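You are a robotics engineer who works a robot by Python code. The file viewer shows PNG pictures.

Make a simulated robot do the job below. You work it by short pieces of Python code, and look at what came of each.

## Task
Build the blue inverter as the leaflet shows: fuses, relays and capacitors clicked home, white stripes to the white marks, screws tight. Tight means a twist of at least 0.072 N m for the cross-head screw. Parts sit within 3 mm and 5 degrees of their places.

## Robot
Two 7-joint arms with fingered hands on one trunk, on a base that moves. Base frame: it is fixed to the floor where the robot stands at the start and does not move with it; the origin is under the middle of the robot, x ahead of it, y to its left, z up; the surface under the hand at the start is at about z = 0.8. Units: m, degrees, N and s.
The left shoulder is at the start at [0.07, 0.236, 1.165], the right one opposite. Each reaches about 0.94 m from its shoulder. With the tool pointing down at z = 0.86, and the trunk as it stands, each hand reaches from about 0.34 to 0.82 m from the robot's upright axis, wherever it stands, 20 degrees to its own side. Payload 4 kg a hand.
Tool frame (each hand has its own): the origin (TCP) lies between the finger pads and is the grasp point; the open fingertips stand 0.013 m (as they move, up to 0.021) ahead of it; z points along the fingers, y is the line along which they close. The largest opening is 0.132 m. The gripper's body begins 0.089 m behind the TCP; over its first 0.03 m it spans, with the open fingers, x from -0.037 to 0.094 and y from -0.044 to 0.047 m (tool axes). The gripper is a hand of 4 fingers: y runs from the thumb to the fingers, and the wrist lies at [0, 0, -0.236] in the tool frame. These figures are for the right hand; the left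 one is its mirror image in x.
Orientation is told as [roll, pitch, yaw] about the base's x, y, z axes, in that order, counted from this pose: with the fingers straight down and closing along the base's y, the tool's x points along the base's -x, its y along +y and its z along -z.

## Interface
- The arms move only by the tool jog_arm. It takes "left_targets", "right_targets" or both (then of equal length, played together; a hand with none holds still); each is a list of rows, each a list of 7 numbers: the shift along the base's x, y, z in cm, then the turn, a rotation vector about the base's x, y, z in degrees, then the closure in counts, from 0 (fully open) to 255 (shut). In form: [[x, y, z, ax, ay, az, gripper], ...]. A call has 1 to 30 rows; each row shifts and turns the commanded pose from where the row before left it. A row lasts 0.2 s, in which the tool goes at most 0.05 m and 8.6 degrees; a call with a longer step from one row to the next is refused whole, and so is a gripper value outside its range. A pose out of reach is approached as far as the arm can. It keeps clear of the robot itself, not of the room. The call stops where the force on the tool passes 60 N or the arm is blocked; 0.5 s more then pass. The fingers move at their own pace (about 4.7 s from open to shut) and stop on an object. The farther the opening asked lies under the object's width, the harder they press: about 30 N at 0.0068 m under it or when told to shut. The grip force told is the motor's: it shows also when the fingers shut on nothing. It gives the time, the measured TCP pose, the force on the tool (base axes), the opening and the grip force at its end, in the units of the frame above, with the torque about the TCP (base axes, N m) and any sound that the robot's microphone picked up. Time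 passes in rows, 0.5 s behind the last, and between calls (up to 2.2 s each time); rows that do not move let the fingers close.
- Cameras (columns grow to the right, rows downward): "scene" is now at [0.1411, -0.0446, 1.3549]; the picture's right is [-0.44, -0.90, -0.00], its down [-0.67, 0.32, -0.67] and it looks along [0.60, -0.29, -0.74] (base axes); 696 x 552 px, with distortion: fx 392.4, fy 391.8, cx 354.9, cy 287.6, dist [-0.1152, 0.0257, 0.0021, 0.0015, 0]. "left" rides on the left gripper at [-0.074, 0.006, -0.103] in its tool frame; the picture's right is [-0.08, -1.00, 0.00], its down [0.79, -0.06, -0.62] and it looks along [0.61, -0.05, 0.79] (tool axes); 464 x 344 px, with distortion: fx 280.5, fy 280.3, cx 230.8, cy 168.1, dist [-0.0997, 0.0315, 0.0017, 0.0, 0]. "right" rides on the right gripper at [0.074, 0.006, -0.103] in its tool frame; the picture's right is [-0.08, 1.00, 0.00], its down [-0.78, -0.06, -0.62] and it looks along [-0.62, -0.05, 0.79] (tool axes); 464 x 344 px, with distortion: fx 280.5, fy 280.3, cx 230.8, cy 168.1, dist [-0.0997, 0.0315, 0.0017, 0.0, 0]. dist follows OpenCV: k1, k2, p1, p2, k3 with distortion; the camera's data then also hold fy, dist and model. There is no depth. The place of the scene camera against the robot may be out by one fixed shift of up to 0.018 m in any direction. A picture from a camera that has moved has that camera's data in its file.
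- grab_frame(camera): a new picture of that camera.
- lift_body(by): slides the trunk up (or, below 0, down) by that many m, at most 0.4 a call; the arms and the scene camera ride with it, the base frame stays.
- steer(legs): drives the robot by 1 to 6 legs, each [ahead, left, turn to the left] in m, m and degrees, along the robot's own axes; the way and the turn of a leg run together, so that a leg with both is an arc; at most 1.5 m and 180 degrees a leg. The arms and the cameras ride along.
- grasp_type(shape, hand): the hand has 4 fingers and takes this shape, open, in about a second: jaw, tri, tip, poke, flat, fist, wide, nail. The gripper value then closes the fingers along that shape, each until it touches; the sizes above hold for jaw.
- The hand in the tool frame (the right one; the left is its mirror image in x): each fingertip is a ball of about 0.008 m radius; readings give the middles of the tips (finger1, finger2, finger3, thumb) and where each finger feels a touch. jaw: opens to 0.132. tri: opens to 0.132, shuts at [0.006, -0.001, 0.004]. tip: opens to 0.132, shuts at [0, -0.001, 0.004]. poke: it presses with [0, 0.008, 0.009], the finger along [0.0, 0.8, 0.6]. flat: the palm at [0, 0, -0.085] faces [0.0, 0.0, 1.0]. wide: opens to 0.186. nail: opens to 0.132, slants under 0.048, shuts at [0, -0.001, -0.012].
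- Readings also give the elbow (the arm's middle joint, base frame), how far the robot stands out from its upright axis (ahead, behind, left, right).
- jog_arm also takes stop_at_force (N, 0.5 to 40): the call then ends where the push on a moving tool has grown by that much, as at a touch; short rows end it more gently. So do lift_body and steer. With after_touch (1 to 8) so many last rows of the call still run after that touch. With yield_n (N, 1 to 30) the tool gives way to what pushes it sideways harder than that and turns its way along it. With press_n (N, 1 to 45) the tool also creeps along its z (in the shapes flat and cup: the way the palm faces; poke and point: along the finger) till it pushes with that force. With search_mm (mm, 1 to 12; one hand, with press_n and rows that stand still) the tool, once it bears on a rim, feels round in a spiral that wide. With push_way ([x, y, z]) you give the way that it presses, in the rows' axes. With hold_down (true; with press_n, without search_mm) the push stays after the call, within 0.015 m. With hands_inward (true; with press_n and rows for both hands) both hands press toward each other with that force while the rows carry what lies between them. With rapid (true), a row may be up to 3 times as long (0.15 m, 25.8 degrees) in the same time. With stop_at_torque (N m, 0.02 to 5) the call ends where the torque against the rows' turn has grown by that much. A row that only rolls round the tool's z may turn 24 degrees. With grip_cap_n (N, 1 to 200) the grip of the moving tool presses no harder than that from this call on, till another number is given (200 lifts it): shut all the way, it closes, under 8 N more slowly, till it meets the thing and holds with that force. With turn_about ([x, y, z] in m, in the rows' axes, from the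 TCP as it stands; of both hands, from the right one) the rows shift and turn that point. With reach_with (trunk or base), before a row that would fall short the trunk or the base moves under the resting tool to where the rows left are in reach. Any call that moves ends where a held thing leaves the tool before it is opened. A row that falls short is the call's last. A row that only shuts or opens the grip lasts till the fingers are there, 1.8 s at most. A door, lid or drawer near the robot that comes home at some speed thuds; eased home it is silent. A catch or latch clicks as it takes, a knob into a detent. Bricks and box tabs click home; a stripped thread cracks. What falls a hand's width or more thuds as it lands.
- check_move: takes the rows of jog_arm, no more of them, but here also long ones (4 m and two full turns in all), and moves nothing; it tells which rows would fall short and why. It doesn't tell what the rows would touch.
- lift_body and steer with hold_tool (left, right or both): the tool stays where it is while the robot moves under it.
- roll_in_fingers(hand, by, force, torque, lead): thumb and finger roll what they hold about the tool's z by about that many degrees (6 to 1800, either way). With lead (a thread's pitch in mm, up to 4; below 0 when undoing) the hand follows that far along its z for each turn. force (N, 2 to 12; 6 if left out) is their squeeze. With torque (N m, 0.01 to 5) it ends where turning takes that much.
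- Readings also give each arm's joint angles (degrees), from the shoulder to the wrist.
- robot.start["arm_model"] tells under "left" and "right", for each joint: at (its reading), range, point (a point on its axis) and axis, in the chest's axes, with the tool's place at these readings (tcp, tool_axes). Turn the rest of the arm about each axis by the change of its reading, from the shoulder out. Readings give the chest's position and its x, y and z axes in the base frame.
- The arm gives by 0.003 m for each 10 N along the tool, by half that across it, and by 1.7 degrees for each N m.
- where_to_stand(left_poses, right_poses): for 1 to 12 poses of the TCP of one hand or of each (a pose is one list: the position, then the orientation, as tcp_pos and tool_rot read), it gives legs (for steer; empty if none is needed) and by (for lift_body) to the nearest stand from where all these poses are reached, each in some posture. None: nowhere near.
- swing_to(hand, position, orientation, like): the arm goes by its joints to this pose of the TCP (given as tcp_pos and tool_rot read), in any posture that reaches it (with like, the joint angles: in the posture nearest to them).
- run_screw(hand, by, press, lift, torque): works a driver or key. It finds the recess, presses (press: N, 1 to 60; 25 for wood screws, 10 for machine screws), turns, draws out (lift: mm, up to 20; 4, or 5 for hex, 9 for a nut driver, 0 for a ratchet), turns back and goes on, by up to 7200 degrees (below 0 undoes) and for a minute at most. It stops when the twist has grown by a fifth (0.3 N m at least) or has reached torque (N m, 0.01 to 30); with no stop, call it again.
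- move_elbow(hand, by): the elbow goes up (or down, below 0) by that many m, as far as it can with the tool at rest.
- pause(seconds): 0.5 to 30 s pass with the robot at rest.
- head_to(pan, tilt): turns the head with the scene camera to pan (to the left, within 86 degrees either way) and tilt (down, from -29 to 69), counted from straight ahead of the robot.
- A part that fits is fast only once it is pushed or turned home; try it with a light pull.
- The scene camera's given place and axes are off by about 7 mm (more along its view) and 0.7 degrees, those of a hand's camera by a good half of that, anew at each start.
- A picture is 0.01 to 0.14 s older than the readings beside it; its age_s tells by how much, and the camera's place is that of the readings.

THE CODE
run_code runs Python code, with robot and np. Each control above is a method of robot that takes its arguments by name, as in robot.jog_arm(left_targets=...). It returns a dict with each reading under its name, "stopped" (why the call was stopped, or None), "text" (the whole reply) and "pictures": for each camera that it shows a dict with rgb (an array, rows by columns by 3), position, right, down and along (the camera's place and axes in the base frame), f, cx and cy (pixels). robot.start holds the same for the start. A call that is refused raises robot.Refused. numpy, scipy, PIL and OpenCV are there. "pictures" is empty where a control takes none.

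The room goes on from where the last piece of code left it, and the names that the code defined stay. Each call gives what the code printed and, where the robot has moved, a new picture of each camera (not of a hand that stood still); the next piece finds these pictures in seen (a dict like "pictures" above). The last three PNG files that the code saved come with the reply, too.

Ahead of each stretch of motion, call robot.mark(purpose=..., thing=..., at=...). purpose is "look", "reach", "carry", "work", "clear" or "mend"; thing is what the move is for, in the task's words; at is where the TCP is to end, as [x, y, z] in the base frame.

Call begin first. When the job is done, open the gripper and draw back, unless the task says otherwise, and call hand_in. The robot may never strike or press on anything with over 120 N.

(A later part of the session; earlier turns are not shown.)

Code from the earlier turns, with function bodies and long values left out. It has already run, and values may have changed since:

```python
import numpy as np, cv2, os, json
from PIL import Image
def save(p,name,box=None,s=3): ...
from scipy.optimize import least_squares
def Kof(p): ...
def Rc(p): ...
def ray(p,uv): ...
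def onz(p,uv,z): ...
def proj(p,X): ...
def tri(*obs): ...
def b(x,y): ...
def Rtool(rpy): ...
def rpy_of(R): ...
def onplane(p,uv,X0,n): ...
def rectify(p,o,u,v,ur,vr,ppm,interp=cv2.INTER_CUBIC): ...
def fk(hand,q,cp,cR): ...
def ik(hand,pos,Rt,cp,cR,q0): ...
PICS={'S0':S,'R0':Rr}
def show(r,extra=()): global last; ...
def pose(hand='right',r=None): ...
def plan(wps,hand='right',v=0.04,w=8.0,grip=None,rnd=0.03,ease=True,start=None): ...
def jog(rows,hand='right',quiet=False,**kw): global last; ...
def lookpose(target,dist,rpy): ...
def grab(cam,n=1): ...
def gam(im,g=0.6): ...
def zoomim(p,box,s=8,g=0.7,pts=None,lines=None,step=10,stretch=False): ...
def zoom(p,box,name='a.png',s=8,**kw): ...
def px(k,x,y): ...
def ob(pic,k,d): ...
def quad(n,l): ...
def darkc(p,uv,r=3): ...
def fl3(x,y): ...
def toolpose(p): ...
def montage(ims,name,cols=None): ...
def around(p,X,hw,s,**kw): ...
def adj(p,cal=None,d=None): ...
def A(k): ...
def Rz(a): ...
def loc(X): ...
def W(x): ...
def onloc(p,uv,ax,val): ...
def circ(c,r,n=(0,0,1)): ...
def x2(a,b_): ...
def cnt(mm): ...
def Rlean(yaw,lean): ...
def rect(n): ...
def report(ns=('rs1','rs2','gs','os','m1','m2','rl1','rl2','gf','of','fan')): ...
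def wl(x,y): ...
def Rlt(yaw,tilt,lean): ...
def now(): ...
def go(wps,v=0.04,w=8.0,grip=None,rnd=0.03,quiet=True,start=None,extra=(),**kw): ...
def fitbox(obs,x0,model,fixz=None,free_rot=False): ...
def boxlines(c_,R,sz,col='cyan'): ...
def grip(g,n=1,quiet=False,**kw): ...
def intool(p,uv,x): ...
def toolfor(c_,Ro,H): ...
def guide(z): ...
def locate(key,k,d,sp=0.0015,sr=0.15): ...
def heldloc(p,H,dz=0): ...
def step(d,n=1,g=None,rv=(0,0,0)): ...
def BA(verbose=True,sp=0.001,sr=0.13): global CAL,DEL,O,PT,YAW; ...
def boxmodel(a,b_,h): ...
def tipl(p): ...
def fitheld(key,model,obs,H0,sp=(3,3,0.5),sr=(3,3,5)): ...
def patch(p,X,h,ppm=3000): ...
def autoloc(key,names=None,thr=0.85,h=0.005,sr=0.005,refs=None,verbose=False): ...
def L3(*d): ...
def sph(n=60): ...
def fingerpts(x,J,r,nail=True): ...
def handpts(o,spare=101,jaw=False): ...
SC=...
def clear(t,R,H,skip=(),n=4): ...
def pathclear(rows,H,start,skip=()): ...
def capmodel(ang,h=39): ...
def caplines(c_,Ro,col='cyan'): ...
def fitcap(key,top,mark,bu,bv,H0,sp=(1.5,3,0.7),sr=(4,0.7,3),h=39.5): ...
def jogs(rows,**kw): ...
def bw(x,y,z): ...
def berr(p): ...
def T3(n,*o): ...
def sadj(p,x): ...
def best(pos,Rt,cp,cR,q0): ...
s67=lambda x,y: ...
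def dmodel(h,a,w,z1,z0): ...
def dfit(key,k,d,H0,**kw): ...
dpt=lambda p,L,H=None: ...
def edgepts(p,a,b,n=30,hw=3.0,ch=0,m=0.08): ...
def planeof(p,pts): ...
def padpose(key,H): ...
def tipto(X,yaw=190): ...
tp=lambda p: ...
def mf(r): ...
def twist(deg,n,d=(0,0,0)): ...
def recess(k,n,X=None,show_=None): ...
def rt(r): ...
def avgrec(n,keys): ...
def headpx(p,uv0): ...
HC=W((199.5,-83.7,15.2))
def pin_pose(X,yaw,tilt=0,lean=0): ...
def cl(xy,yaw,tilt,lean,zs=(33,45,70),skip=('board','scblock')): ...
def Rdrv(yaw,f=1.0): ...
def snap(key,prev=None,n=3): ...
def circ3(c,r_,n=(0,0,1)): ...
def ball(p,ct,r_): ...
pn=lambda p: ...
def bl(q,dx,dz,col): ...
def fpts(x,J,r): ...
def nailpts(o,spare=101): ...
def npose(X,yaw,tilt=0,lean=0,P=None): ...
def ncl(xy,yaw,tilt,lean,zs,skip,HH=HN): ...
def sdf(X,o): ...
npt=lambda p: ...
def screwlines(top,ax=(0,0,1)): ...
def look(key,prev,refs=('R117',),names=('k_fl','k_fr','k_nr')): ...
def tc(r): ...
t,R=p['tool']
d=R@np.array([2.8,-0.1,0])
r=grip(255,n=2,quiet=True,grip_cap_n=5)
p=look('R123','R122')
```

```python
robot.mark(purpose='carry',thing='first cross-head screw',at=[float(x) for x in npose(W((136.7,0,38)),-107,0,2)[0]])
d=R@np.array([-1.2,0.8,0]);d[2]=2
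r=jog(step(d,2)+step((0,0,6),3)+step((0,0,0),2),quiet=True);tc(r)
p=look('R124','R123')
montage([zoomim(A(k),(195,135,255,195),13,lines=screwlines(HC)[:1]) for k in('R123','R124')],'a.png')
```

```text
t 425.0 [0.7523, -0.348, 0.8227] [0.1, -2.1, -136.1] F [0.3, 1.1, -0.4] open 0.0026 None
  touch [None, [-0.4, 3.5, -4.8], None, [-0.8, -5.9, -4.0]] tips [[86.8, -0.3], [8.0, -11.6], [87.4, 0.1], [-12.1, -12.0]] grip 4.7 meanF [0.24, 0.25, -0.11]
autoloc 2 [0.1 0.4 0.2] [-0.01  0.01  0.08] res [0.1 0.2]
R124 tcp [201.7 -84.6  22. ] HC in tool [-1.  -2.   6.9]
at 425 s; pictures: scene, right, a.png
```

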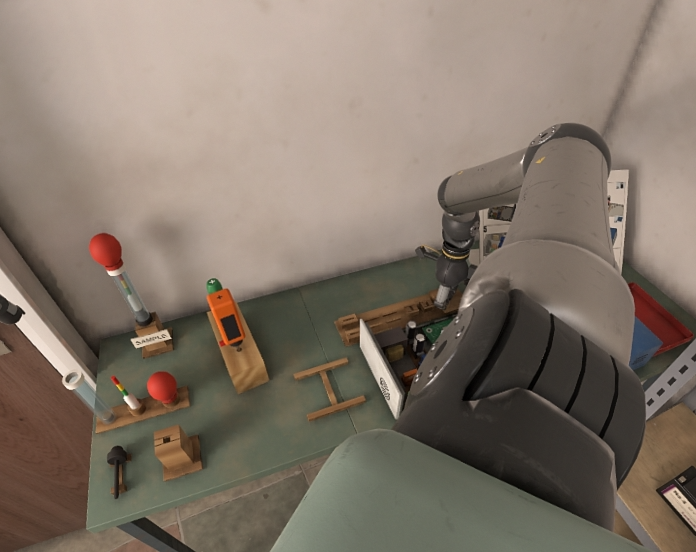

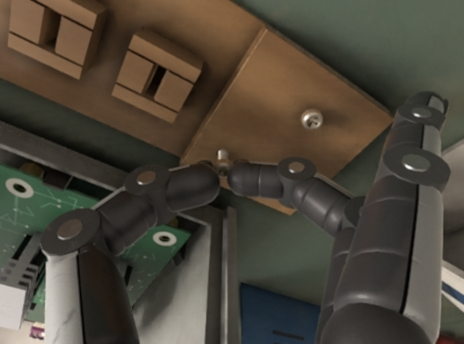

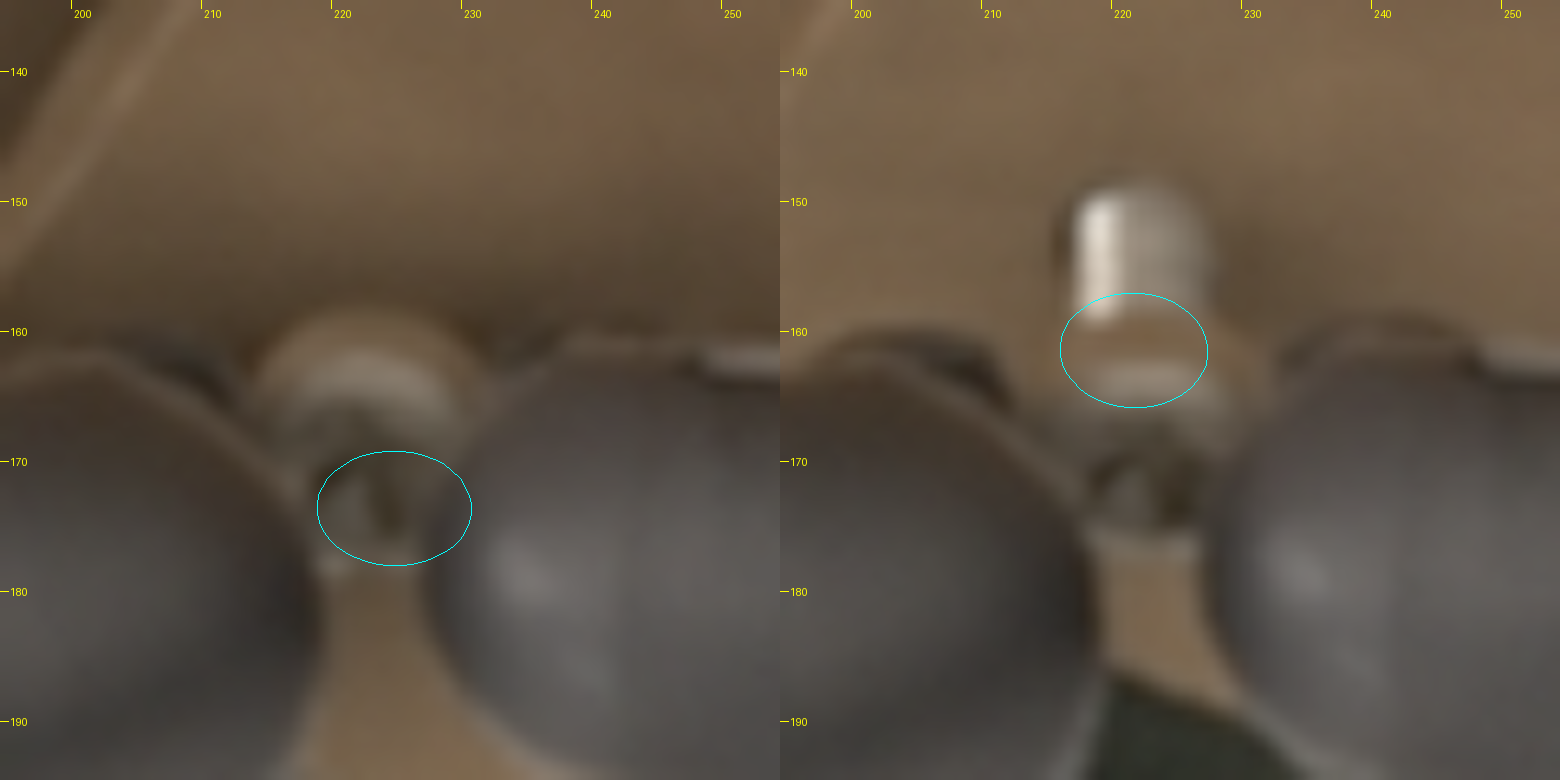

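```python
print(SC.keys() if isinstance(SC,dict) else SC)
for k in ['post1','post2','post3','h1','h2','h3','sc1','sc2','sc3']: print(k,loc(PT[k]).round(1))
p=A('R124');zoom(p,(0,0,464,344),'a.png',2)
```

```text
dict_keys(['lpanel', 'lpanel_in', 'rpanel', 'rpanel_in', 'trafo', 'coil', 'fan', 'guide', 'rimn', 'rimf', 'floor', 'table', 'wall', 'rack', 'rs', 'cs', 'fs', 'gfuse', 'hold', 'scblock', 'ofuse', 'capA', 'capB', 'relA', 'relB', 'board', 'hsl', 'hsr', 'caph', 'conn', 'yel', 'bcaps', 'tabL2', 'tabF1', 'tabF2', 'tabR2', 'tabL1', 'tabN1', 'leaf', 'leafbase'])
post1 [ 0.   0.  20.2]
post2 [136.7   0.   20.2]
post3 [136.2 -81.3  20.2]
h1 [ 20.9 298.2   7.7]
h2 [157.3 298.9   7.7]
h3 [157.4 217.7   7.7]
sc1 [199.7 -83.7  14.4]
sc2 [ 240.5 -107.    14.7]
sc3 [ 200.  -130.    14.5]
at 425 s; pictures: a.png
```

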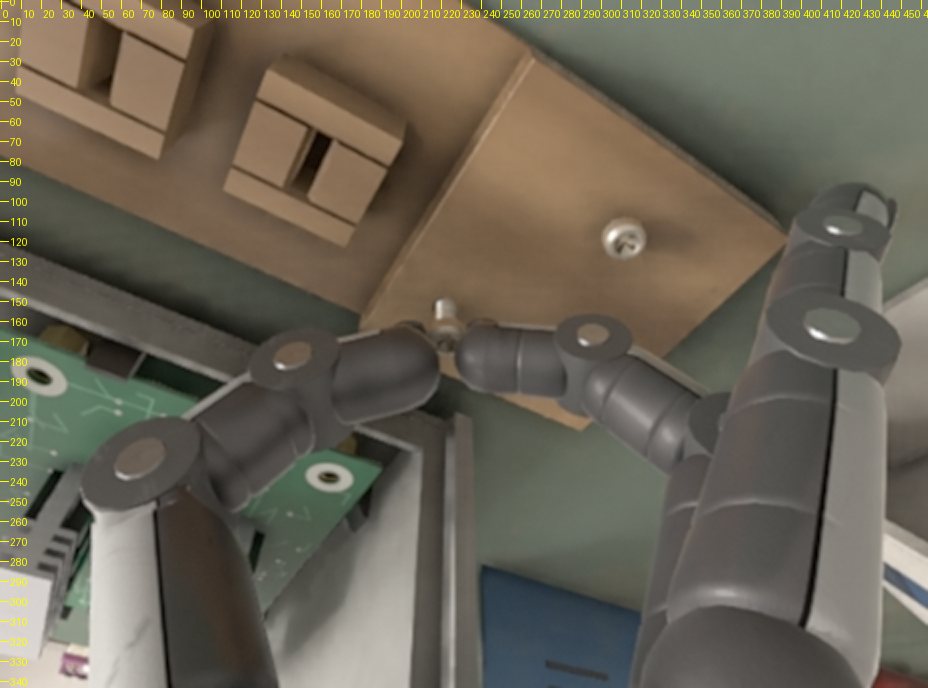

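```python
NP=np.array([-1.0,-1.3,-1.3])/1000
p=A('R124');st=p['tool'];print(loc(st[0]))
Hh=nailpts(4,85);Hh2=nailpts(4,78)
print(clear(*st,Hh))
for z in (60,50,45,40,37,34,31,28):
    print(z,[(ps,clear(*npose(W((136.7,0,z)),ps,0,2),Hh2,(),2)) for ps in (-107,)],clear(*npose(W((136.7,0,z)),-107,0,2),nailpts(16,85),(),2))
w1=(st[0]+[0,0,0.035],None);w2=npose(W((136.7,0,58)),-107,0,2)
rows=plan([w1,w2],'right',0.02,6,None,0.02,start=st);print(len(rows),pathclear(rows,Hh2,st))
print({k:SC[k] for k in ['hsl','hsr','caph','conn','yel','bcaps','rimf','rs','cs','fs','hold','rack']})
```

```text
[201.6876 -84.6237  22.023 ]
[(5.7, 'f1', 'scblock'), (11.0, 'palm', 'rpanel'), (12.6, 'f2', 'scblock'), (12.7, 'f1', 'table')]
60 [(-107, [(9.7, 'th', 'hsl'), (17.8, 'th', 'capB')])] [(10.1, 'th', 'hsl'), (15.1, 'th', 'capB')]
50 [(-107, [(7.0, 'th', 'hsl'), (16.5, 'th', 'capB')])] [(7.0, 'th', 'hsl'), (13.9, 'th', 'capB')]
45 [(-107, [(7.0, 'th', 'hsl'), (12.5, 'f1', 'caph')])] [(7.0, 'th', 'hsl'), (13.9, 'th', 'capB')]
40 [(-107, [(7.0, 'th', 'hsl'), (7.5, 'f1', 'caph')])] [(7.0, 'th', 'hsl'), (11.3, 'f2', 'tabF1')]
37 [(-107, [(4.5, 'f1', 'caph'), (6.1, 'f3', 'caph')])] [(7.0, 'th', 'hsl'), (8.4, 'f2', 'tabF1')]
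34 [(-107, [(1.5, 'f1', 'caph'), (3.2, 'f3', 'caph')])] [(5.7, 'f2', 'tabF1'), (6.1, 'f1', 'caph')]
31 [(-107, [(-1.5, 'f1', 'caph'), (0.5, 'f3', 'caph')])] [(3.1, 'f1', 'caph'), (3.4, 'f2', 'tabF1')]
28 [(-107, [(-4.5, 'f1', 'caph'), (-2.3, 'f3', 'caph')])] [(0.1, 'f1', 'caph'), (0.8, 'f2', 'tabF1')]
10 [(6.6, 'f1', 'scblock', 0), (7.5, 'th', 'hsl', 8), (8.4, 'th', 'hsl', 9), (9.1, 'th', 'hsl', 7)]
{'hsl': ((34, -23, 0), (102.5, -6.5, 57)), 'hsr': ((33.5, -75, 0), (102.5, -58.3, 57)), 'caph': ((205.5, -54, 0), (234, 15, 14.2)), 'conn': ((118, -54, 0), (131, -30, 32)), 'yel': ((2, -76, 0), (16, -52, 34)), 'bcaps': ((12, -48, 0), (25, -25, 35)), 'rimf': ((155, -102, 0), (160, 146, 21)), 'rs': ((-9.5, 33.5, 0), (65, 65, 25)), 'cs': ((81, 36, 0), (150, 62, 24)), 'fs': ((-6, 81, 0), (45, 116, 25)), 'hold': ((186, 137, 0), (254, 177, 14)), 'rack': ((179, -69, -5), (260, 185, 2))}
at 425 s; pictures: none, as the robot has not moved
```

```python
w2=npose(W((136.7,0,52)),-107,0,2)
robot.mark(purpose='carry',thing='cross-head screw to far-left board hole',at=[float(x) for x in npose(W((136.7,0,36)),-107,0,2)[0]])
st2=(st[0]+[0,0,0.008],st[1])
rows=step((0,0,3))+step((0,0,5))+plan([(st2[0]+[0,0,0.024],None),w2],'right',0.015,6,None,0.015,start=st2);print(len(rows),pathclear(rows,Hh2,st))
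r=jog(rows,quiet=True);tc(r)
q=snap('R125','R124');print(loc(q['tool'][0]))
zoom(q,(0,0,464,344),'a.png',2,pts=[PT['post2'],PT['post3']]);zoom(q,(180,110,270,200),'b.png',10,pts=[PT['post2']])
```

```text
13 [(2.0, 'f1', 'scblock', 0), (4.8, 'th', 'hsl', 10), (5.6, 'th', 'hsl', 11), (6.0, 'f1', 'scblock', 1)]
t 428.0 [0.6768, -0.2707, 0.8507] [0.0, -1.6, -99.1] F [0.2, -0.5, 0.2] open 0.0026 None
  touch [None, [-0.2, 3.3, -4.2], None, [-1.7, -6.2, -4.6]] tips [[86.0, 1.2], [8.0, -11.6], [87.4, 0.1], [-12.2, -13.2]] grip 4.2 meanF None
[136.0529   0.127   49.6334]
at 428 s; pictures: scene, right, a.png, b.png
```

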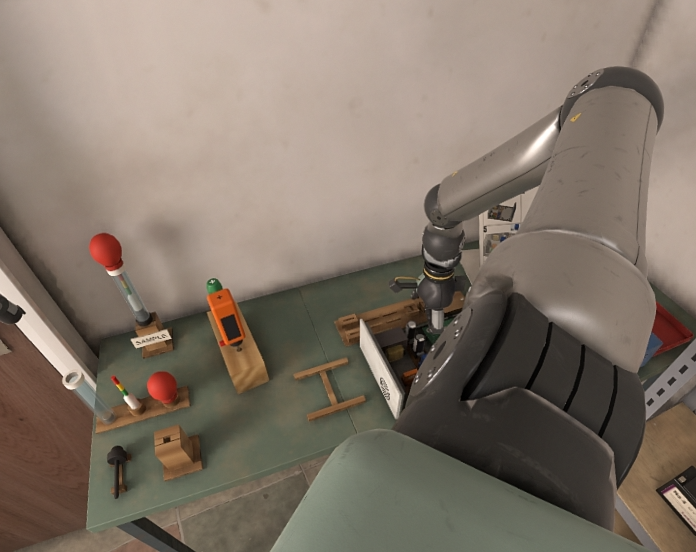

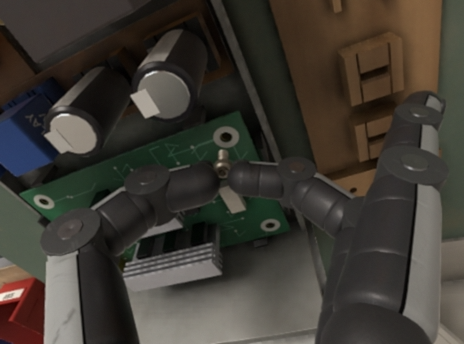

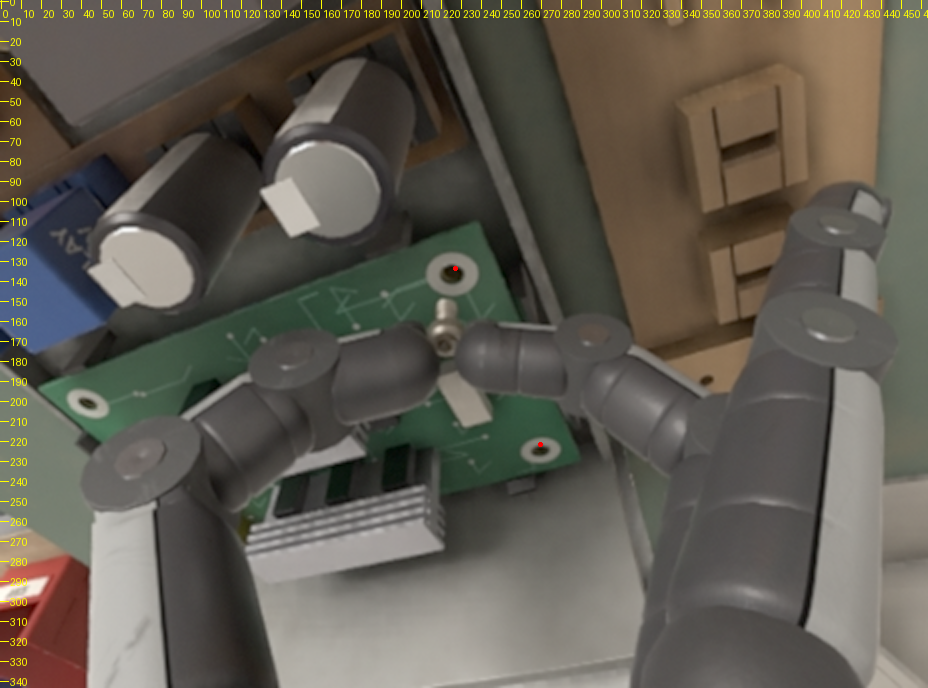

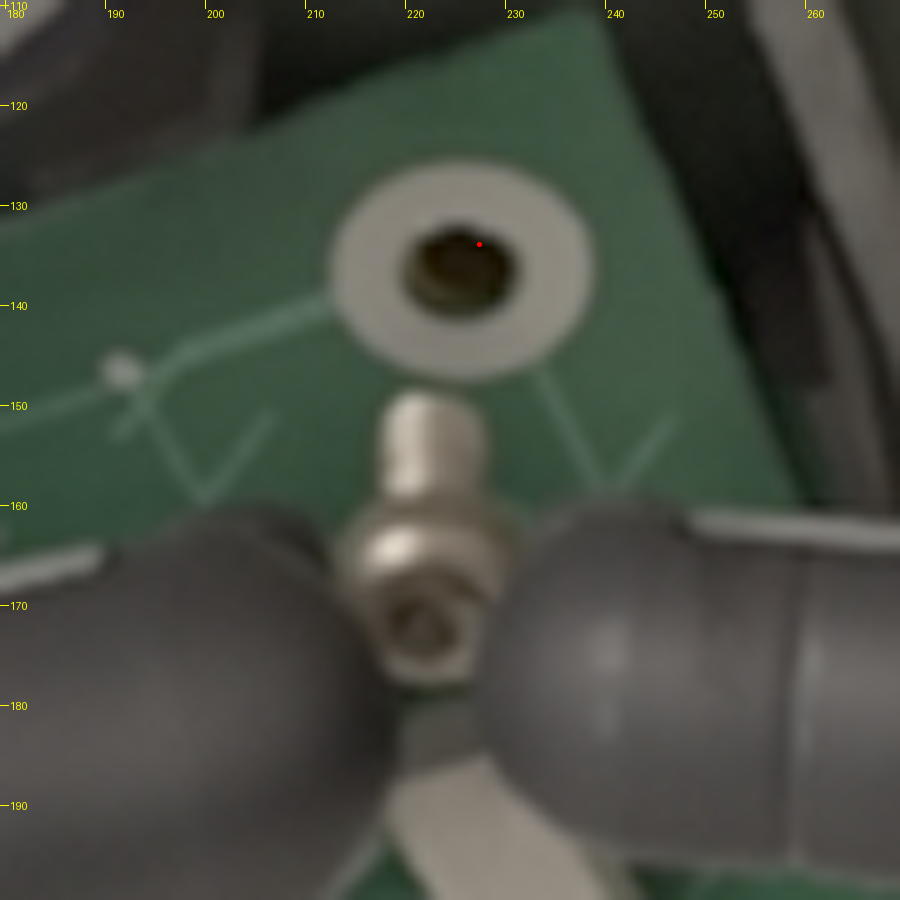

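```python
def ringc(p,X,r=9):
    # fit an ellipse to the light ring round a board hole
    uv=proj(p,X);s=8;h=24;box=[int(uv[0])-h,int(uv[1])-h,int(uv[0])+h,int(uv[1])+h]
    a=np.array(Image.fromarray(p['rgb']).crop(box)).astype('f');a=cv2.resize(a,None,fx=s,fy=s,interpolation=cv2.INTER_CUBIC)[:,:,0]
    return a,box
for i in (1,2,3): PT['B%d'%i]=PT['post%d'%i]+[0,0,0.002]
q=A('R125')
for x in (-0.004,-0.002,-0.001,0,0.002): print(x,intool(PICS['R125'],(222.6,152.3),x),intool(PICS['R125'],(222.0,171.8),x),intool(PICS['R125'],(221.8,166.0),x))
zoom(q,(20,180,70,220),'a.png',14,pts=[PT['B1']]);zoom(q,(245,205,295,245),'b.png',14,pts=[PT['B3']]);zoom(q,(200,115,250,155),'c.png',14,pts=[PT['B2']])
```

```text
-0.004 [-4.  -2.2 19.2] [-4.  -2.1  2.6] [-4.  -2.3  7.2]
-0.002 [-2.  -2.  16.3] [-2.  -1.8  0.1] [-2.  -2.1  4.6]
-0.001 [-1.  -1.8 14.8] [-1.  -1.7 -1.2] [-1.  -1.9  3.3]
0 [-0.  -1.7 13.4] [-0.  -1.6 -2.4] [ 0.  -1.8  2. ]
0.002 [ 2.  -1.4 10.5] [ 2.  -1.3 -5. ] [ 2.  -1.5 -0.6]
at 428 s; pictures: a.png, b.png, c.png
```

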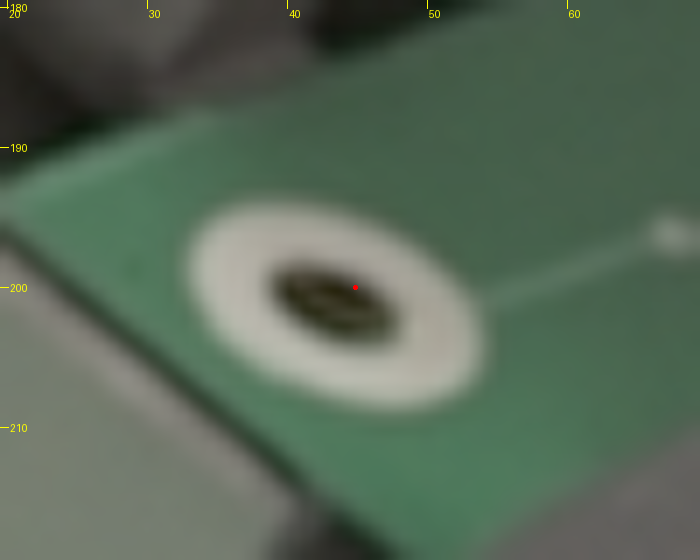

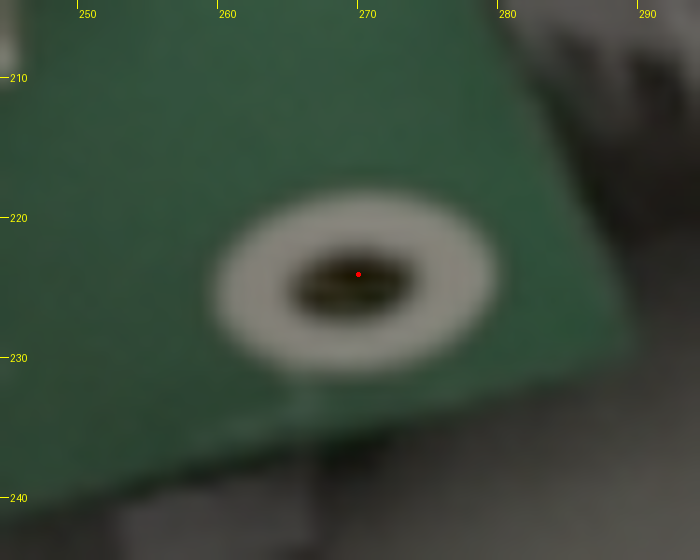

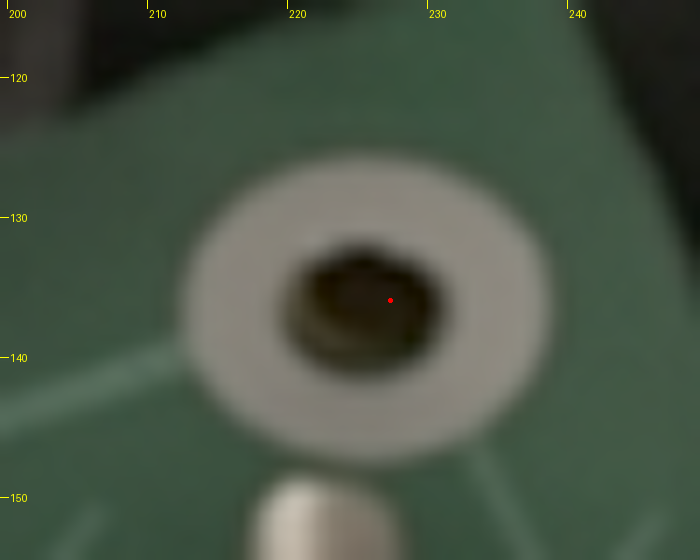

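```python
from scipy.ndimage import map_coordinates
def ringfit(p,X,r0=7.0,show=False):
    """outer edge of the light ring, in the plane z=X[2]"""
    im=p['rgb'].astype('f')[:,:,0];c=np.array(X,float)
    for it in range(3):
        pts=[]
        for a in np.linspace(0,2*np.pi,48,endpoint=False):
            rr=np.linspace(r0-2.2,r0+2.2,45)/1000;P=c+np.outer(rr,[np.cos(a),np.sin(a),0]);uv=proj(p,P)
            v=map_coordinates(im,[uv[:,1],uv[:,0]],order=3,mode='nearest');g=-np.gradient(v);i=g.argmax()
            col=p['rgb'][int(np.clip(round(uv[min(i+10,44),1]),0,343)),int(np.clip(round(uv[min(i+10,44),0]),0,463))].astype('f')
            if 2<i<42 and g[i]>0.8 and col[1]>col[0]*1.08: pts.append(P[i,:2])
        pts=np.array(pts)
        if len(pts)<8: return None
        s=least_squares(lambda x:np.r_[(np.linalg.norm(pts-x[:2],axis=1)-x[2])*1000,(x[2]*1000-r0)*RW],np.r_[c[:2],r0/1000],loss='cauchy',f_scale=0.2,x_scale=1e-3);c[:2]=s.x[:2]
    if show: print('ring',loc(c).round(2),'r',round(s.x[2]*1000,2),len(pts),'rms',np.std(s.fun).round(2))
    return c
RW=0.01
def rloc(key,names=('B1','B2','B3')):
    p=A(key);d={}
    for n in names:
        uv=proj(p,PT[n])
        if 12<uv[0]<452 and 10<uv[1]<334:
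            c=ringfit(p,PT[n],show=True)
            if c is not None: d[n]=proj(p,c)
    return locate(key,None,d)
q=rloc('R125');t,R=q['tool'];print(loc(t),(R.T@(PT['B2']-t)*1000).round(1))
p=A('R124');t4,R4=p['tool'];print('HC',loc(HC),(R4.T@(HC-t4)*1000).round(1))
Hb=HC.copy();Hb[2]=0.8084
zoom(p,(200,135,245,185),'a.png',14,lines=[circ3(Hb,2.7)]);zoom(q,(200,135,245,185),'b.png',14)
zoom(q,(335,175,375,205),'c.png',16,lines=[circ3(Hb,2.7)])
```

```text
ring [-2.11 -0.74 22.23] r 7.12 48 rms 0.17
ring [135.6   -0.19  22.22] r 7.05 47 rms 0.07
ring [135.85 -81.99  22.25] r 7.09 48 rms 0.09
locate [ 0.7 -0.1 -0.8] [-0.02 -0.04 -0.13] res [ 0.  -0.1  0.3 -0.1 -0.4  0.1]
[136.7091  -0.2191  48.7019] [ 1.  -0.1 26.5]
HC [199.5 -83.7  15.2] [-1.  -2.   6.9]
at 428 s; pictures: a.png, b.png, c.png
```

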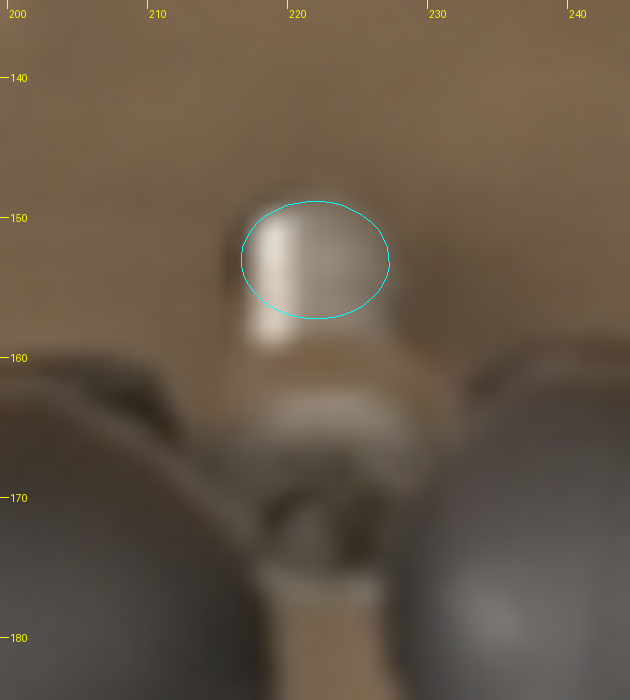

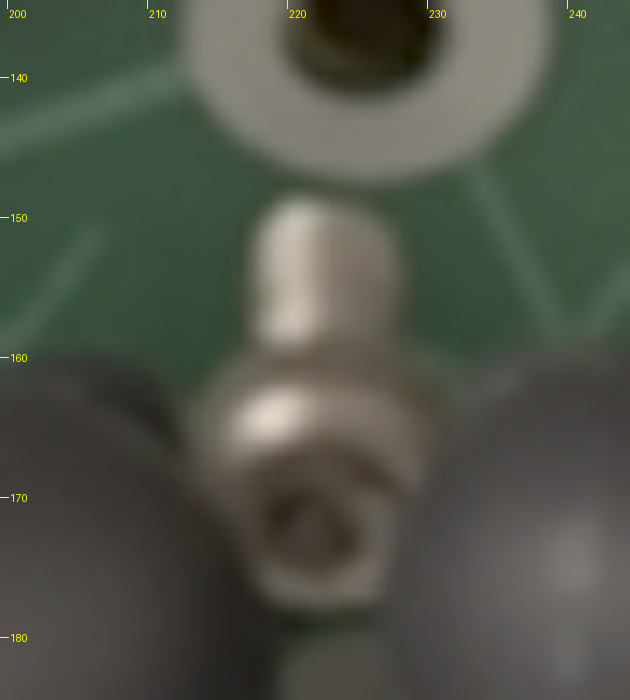

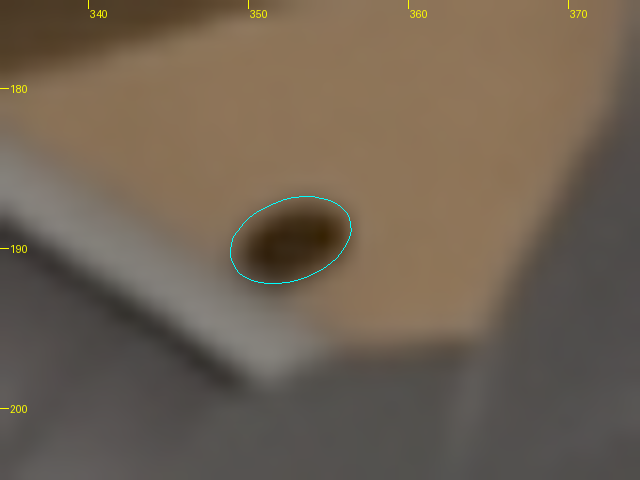

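```python
ST=np.array([-0.9,-1.8,14.5])/1000
def toward(q,X,P,n=2,**kw):
    t,R=q['tool'];d=(np.array(X)-(t+R@P))*1000;print('move',d.round(1));return jog(step(d*0.65)+step(d*0.35) if n==2 else step(d,n),quiet=True,**kw)
r=toward(q,PT['B2']+[0,0,0.0015],ST);tc(r)
snap('R126','R125');q=rloc('R126');t,R=q['tool'];print(loc(t+R@ST),(R.T@(PT['B2']-t)*1000).round(1))
zoom(q,(195,125,255,185),'a.png',12,lines=[circ3(PT['B2'],3.25),(circ3(t+R@ST,2.4),'yellow')]);zoom(q,(0,0,464,344),'b.png',2)
```

```text
move [  2.    1.3 -10.5]
t 428.7 [0.6781, -0.2706, 0.839] [-0.2, -1.7, -98.7] F [0.2, 0.3, 0.2] open 0.0026 None
  touch [None, [0.6, 2.6, -4.2], None, [-1.4, -5.9, -4.3]] tips [[86.0, 1.2], [8.0, -11.6], [87.4, 0.1], [-12.2, -13.2]] grip 5.1 meanF None
ring [ 0.26 -0.19 22.23] r 7.09 48 rms 0.16
ring [136.95   0.01  22.22] r 7.01 39 rms 0.08
ring [137.04 -81.6   22.25] r 7.06 48 rms 0.09
locate [-0.1 -0.2 -0.7] [ 0.    0.01 -0.14] res [-0.  -0.   0.3 -0.  -0.4  0. ]
[137.1244   0.2066  24.2311] [-1.2 -2.1 16.5]
at 429 s; pictures: scene, right, a.png, b.png
```

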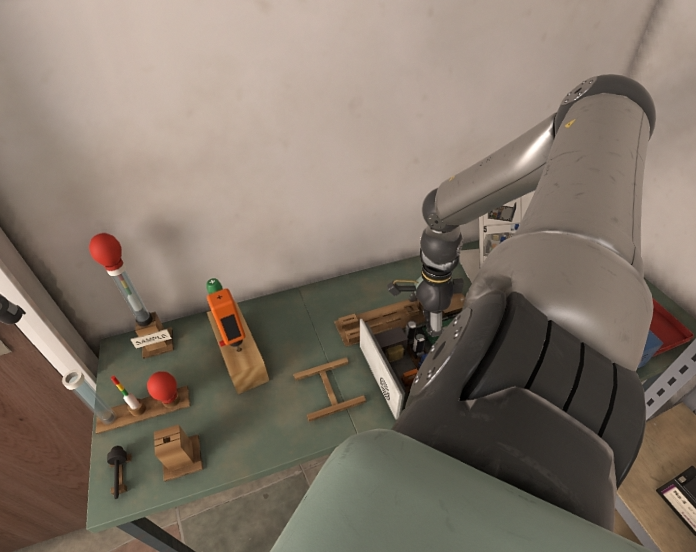

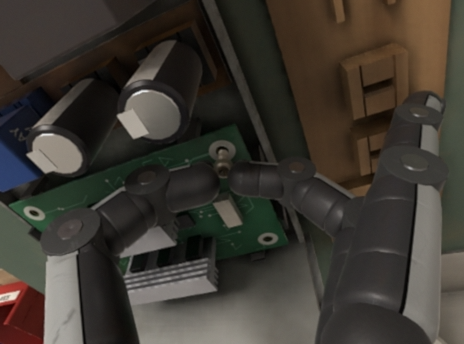

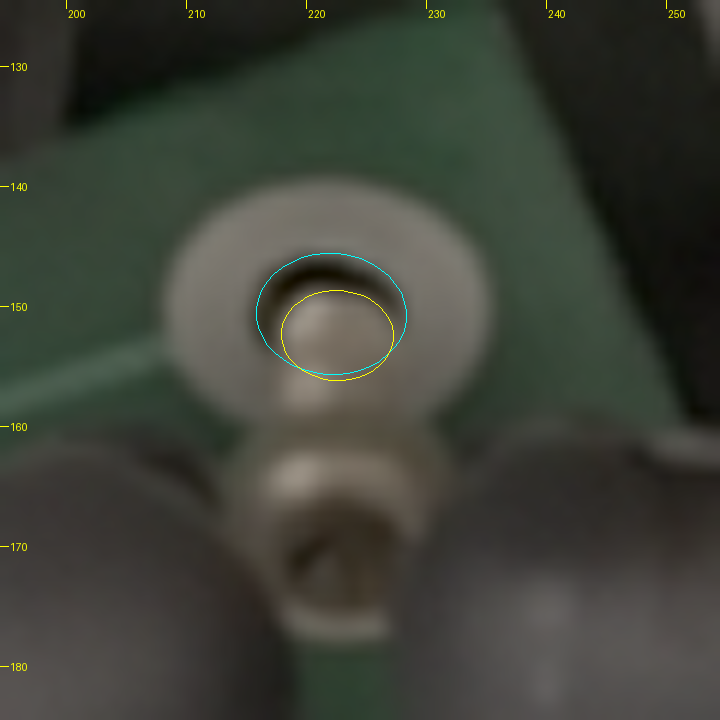

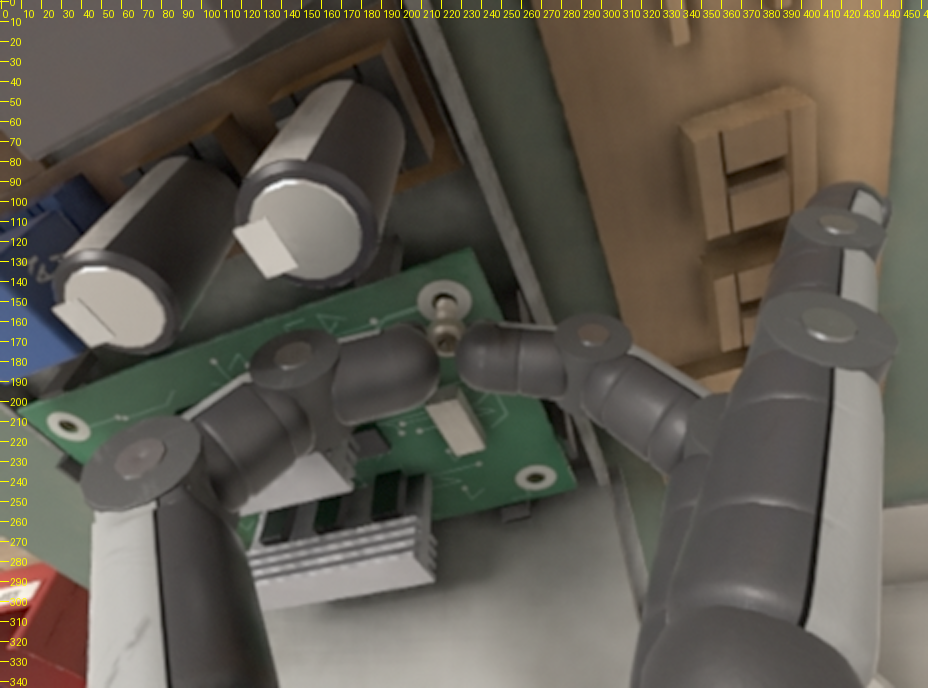

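```python
r=jog(step(L3(-0.3,-0.2,-2))+step((0,0,-3),3)+step((0,0,0),2),quiet=True,stop_at_force=3);tc(r);rt(r)
snap('R127','R126');q=rloc('R127');t,R=q['tool'];print(loc(t+R@ST),(R.T@(PT['B2']-t)*1000).round(1))
zoom(q,(195,125,255,185),'a.png',12,lines=[circ3(PT['B2'],3.25)])
```

```text
t 430.1 [0.6789, -0.2698, 0.8348] [-0.2, -1.7, -98.7] F [0.5, 1.0, -0.1] open 0.0026 None
  touch [None, [-0.3, 2.8, -3.5], None, [-0.9, -5.8, -3.8]] tips [[86.0, 1.2], [8.0, -11.6], [87.4, 0.1], [-12.2, -13.2]] grip 5.4 meanF [-0.15, 0.05, -0.13]
['right_mean force: [-0.15, 0.05, -0.13]', 'right_ft_torque: [0.02, 0.03, 0.04]', 'right_opening: 0.0026', 'right_grip_force: 5.4']
ring [-1.23 -0.15 22.23] r 7.1 48 rms 0.17
ring [136.22   0.3   22.22] r 7.03 27 rms 0.06
ring [136.45 -81.2   22.25] r 7.06 48 rms 0.11
locate [ 0.2 -0.7 -0.8] [-0.03 -0.05 -0.17] res [ 0.  -0.1  0.3 -0.1 -0.5  0.2]
[137.0571   0.7606  19.1442] [-1.8 -1.9 11.5]
at 430 s; pictures: scene, right, a.png
```

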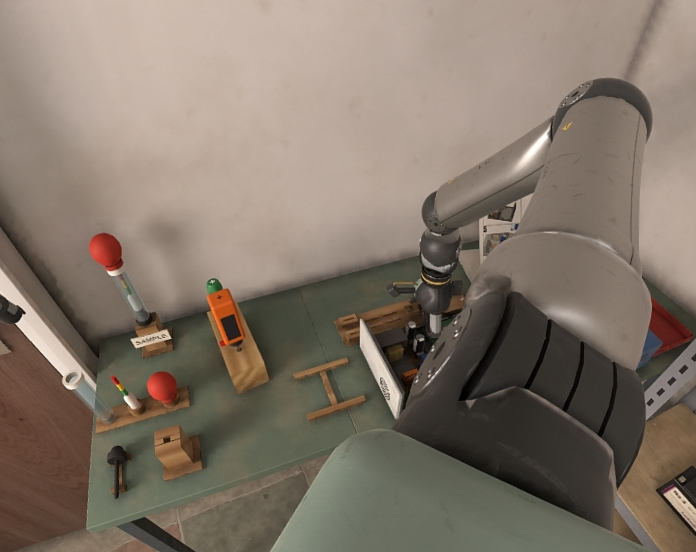

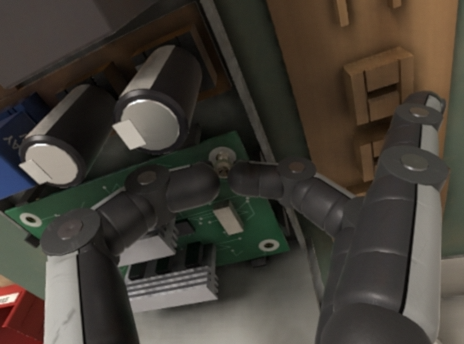

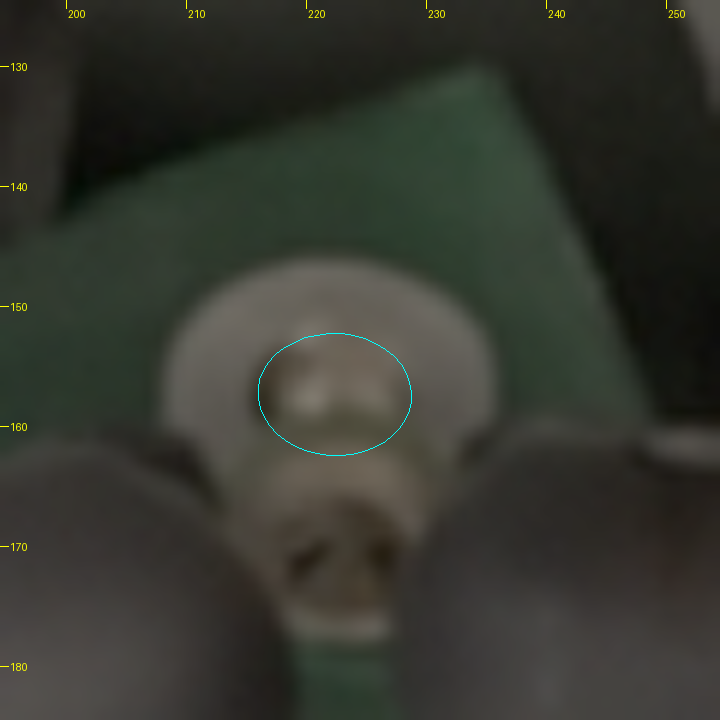

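```python
r=jog(step(L3(-0.3,-0.7,-0.7))+step((0,0,-1.5),2)+step((0,0,0),3),quiet=True,stop_at_force=3);tc(r);rt(r)
snap('R128','R127',6);q=rloc('R128');t,R=q['tool'];print(loc(t+R@ST),(R.T@(PT['B2']-t)*1000).round(1))
zoom(A('R127'),(200,135,245,185),'a.png',12,stretch=(1,99.8),g=1);zoom(q,(200,135,245,185),'b.png',12,stretch=(1,99.8),g=1)
```

```text
t 431.5 [0.6779, -0.2713, 0.8329] [-0.2, -1.7, -98.7] F [-0.3, 0.0, 0.1] open 0.0026 None
  touch [None, [0.5, 3.3, -4.1], None, [-0.8, -6.2, -3.9]] tips [[86.0, 1.2], [8.0, -11.6], [87.4, 0.1], [-12.2, -13.2]] grip 5.0 meanF [-0.1, -0.04, 0.16]
['right_mean force: [-0.1, -0.04, 0.16]', 'right_ft_torque: [-0.01, 0.01, -0.04]', 'right_opening: 0.0026', 'right_grip_force: 5.0']
ring [-1.2   0.19 22.23] r 7.05 48 rms 0.18
ring [135.88   0.64  22.22] r 7.01 28 rms 0.05
ring [136.07 -80.81  22.25] r 7.04 48 rms 0.08
locate [ 0.7 -1.  -0.7] [-0.02 -0.06 -0.18] res [-0.  -0.1  0.4 -0.  -0.5  0.2]
[136.1713  -0.2505  17.6901] [-0.6 -1.4 10. ]
at 432 s; pictures: scene, a.png, b.png
```

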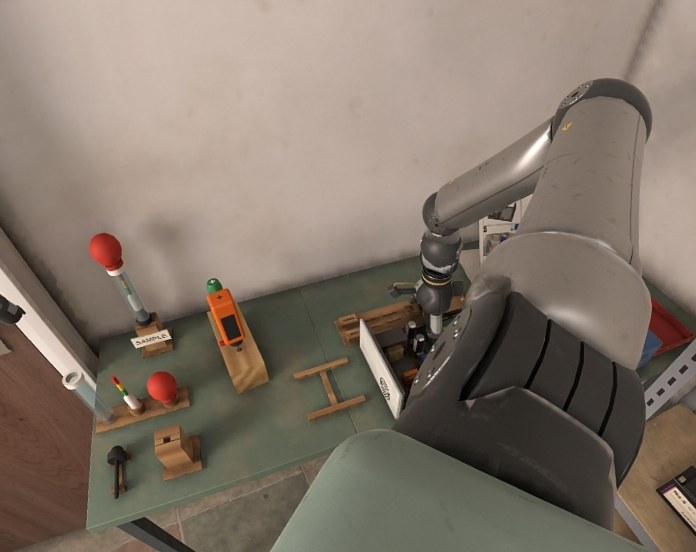

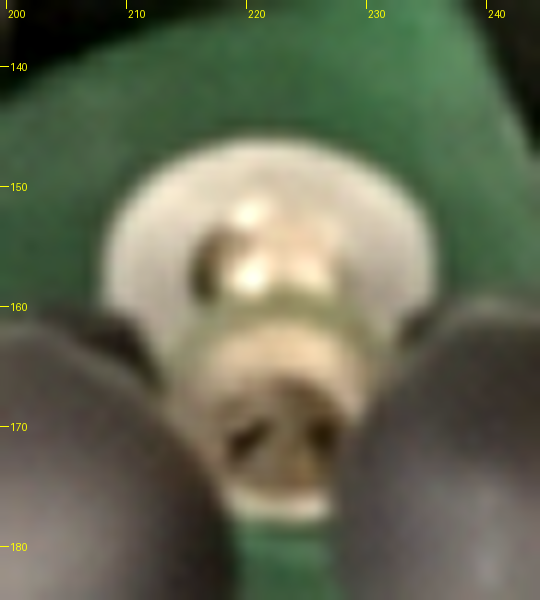

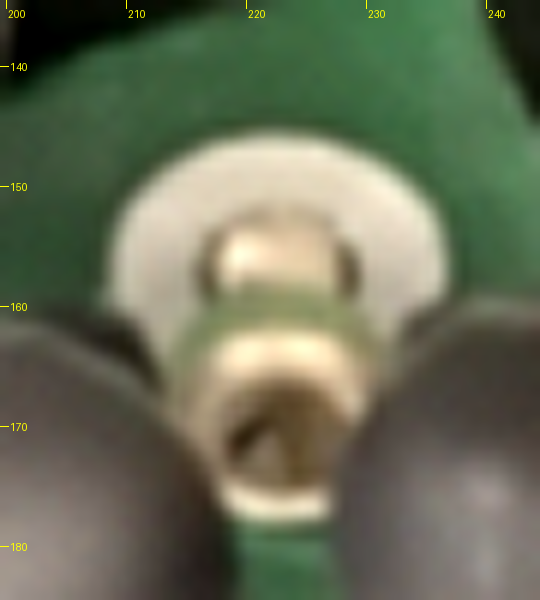

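```python
r=jog(step(L3(0.2,0.1,-1.8),3)+step((0,0,0),3),quiet=True,stop_at_force=3);tc(r);rt(r)
snap('R129','R128',6);q=rloc('R129');t,R=q['tool'];print(loc(t+R@ST),(R.T@(PT['B2']-t)*1000).round(1),clear(t,R,nailpts(4,86)),clear(t,R,nailpts(15,86)))
zoom(q,(200,135,245,185),'b.png',12,stretch=(1,99.8),g=1)
```

```text
t 432.9 [0.6781, -0.2695, 0.8318] [-0.2, -1.7, -98.7] F [-0.5, -0.2, -0.5] open 0.0026 None
  touch [None, [-1.0, 3.4, -3.6], None, [-0.6, -5.3, -4.4]] tips [[86.0, 1.2], [8.0, -11.6], [87.4, 0.1], [-12.2, -13.2]] grip 5.5 meanF [-0.14, 0.27, -0.16]
['right_mean force: [-0.14, 0.27, -0.16]', 'right_ft_torque: [-0.02, -0.02, -0.03]', 'right_opening: 0.0026', 'right_grip_force: 5.5']
ring [-2.02 -1.43 22.23] r 7.18 48 rms 0.16
ring [136.21  -1.25  22.22] r 7.09 24 rms 0.07
ring [136.32 -83.43  22.25] r 7.19 48 rms 0.07
locate [ 0.2 -0.2 -1.6] [-0.02 -0.04 -0.14] res [ 0.  -0.1  0.3 -0.1 -0.5  0.1]
[136.1686  -0.137   15.3695] [-0.8 -1.3  7.6] [(3.8, 'f1', 'caph'), (4.8, 'f2', 'tabF1'), (5.2, 'f3', 'caph'), (6.4, 'f2', 'board')] [(3.6, 'f2', 'tabF1'), (3.8, 'f1', 'caph'), (5.2, 'f3', 'caph'), (6.2, 'th', 'tabL2')]
at 433 s; pictures: scene, b.png
```

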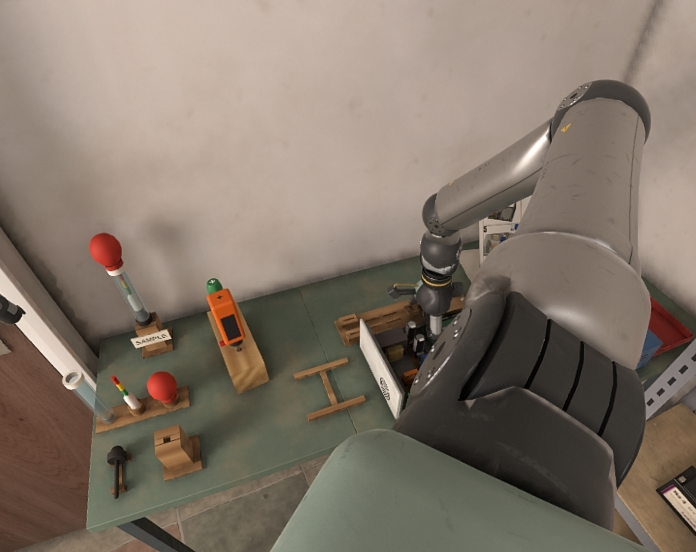

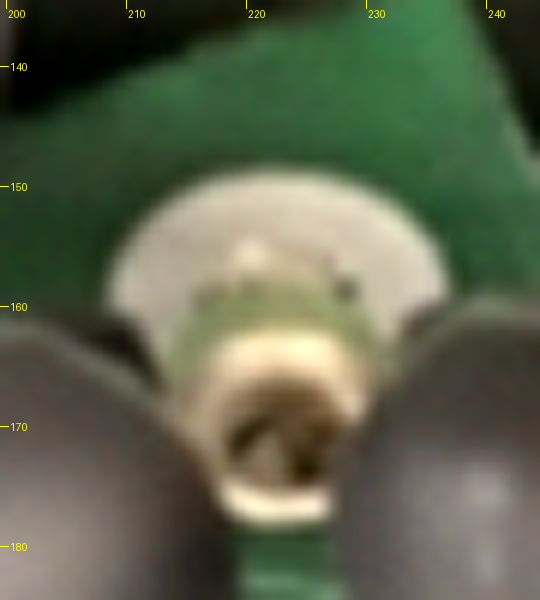

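```python
robot.mark(purpose='clear',thing='cross-head screw in far-left hole',at=[float(x) for x in t+[0,0,0.03]])
r=grip(cnt(15),1,quiet=True);tc(r);rt(r)
snap('R130','R129',6);q=rloc('R130');t,R=q['tool'];print(loc(t),(R.T@(PT['B2']-t)*1000).round(1))
zoom(q,(195,135,250,185),'b.png',12,stretch=(1,99.8),g=1)
```

```text
t 434.4 [0.678, -0.2695, 0.8319] [-0.1, -1.7, -98.7] F [-0.2, 0.3, 0.3] open 0.0144 None
  touch [] tips [[97.8, -8.1], [14.3, -10.0], [95.7, -6.9], [-16.9, -12.8]] grip 0.0 meanF [0.02, 0.07, 0.02]
['right_mean force: [0.02, 0.07, 0.02]', 'right_ft_torque: [0.01, -0.06, -0.04]', 'right_opening: 0.0144', 'right_grip_force: 0.0']
ring [-1.46 -0.67 22.23] r 7.15 43 rms 0.15
ring [136.08  -0.42  22.22] r 7.06 42 rms 0.3
ring [136.27 -82.2   22.25] r 7.16 48 rms 0.08
locate [ 0.3 -0.2 -1.6] [-0.02 -0.03 -0.15] res [ 0.  -0.   0.4 -0.1 -0.5  0.1]
[138.3134   0.6271  29.8991] [-0.8 -1.3  7.7]
at 434 s; pictures: scene, right, b.png
```

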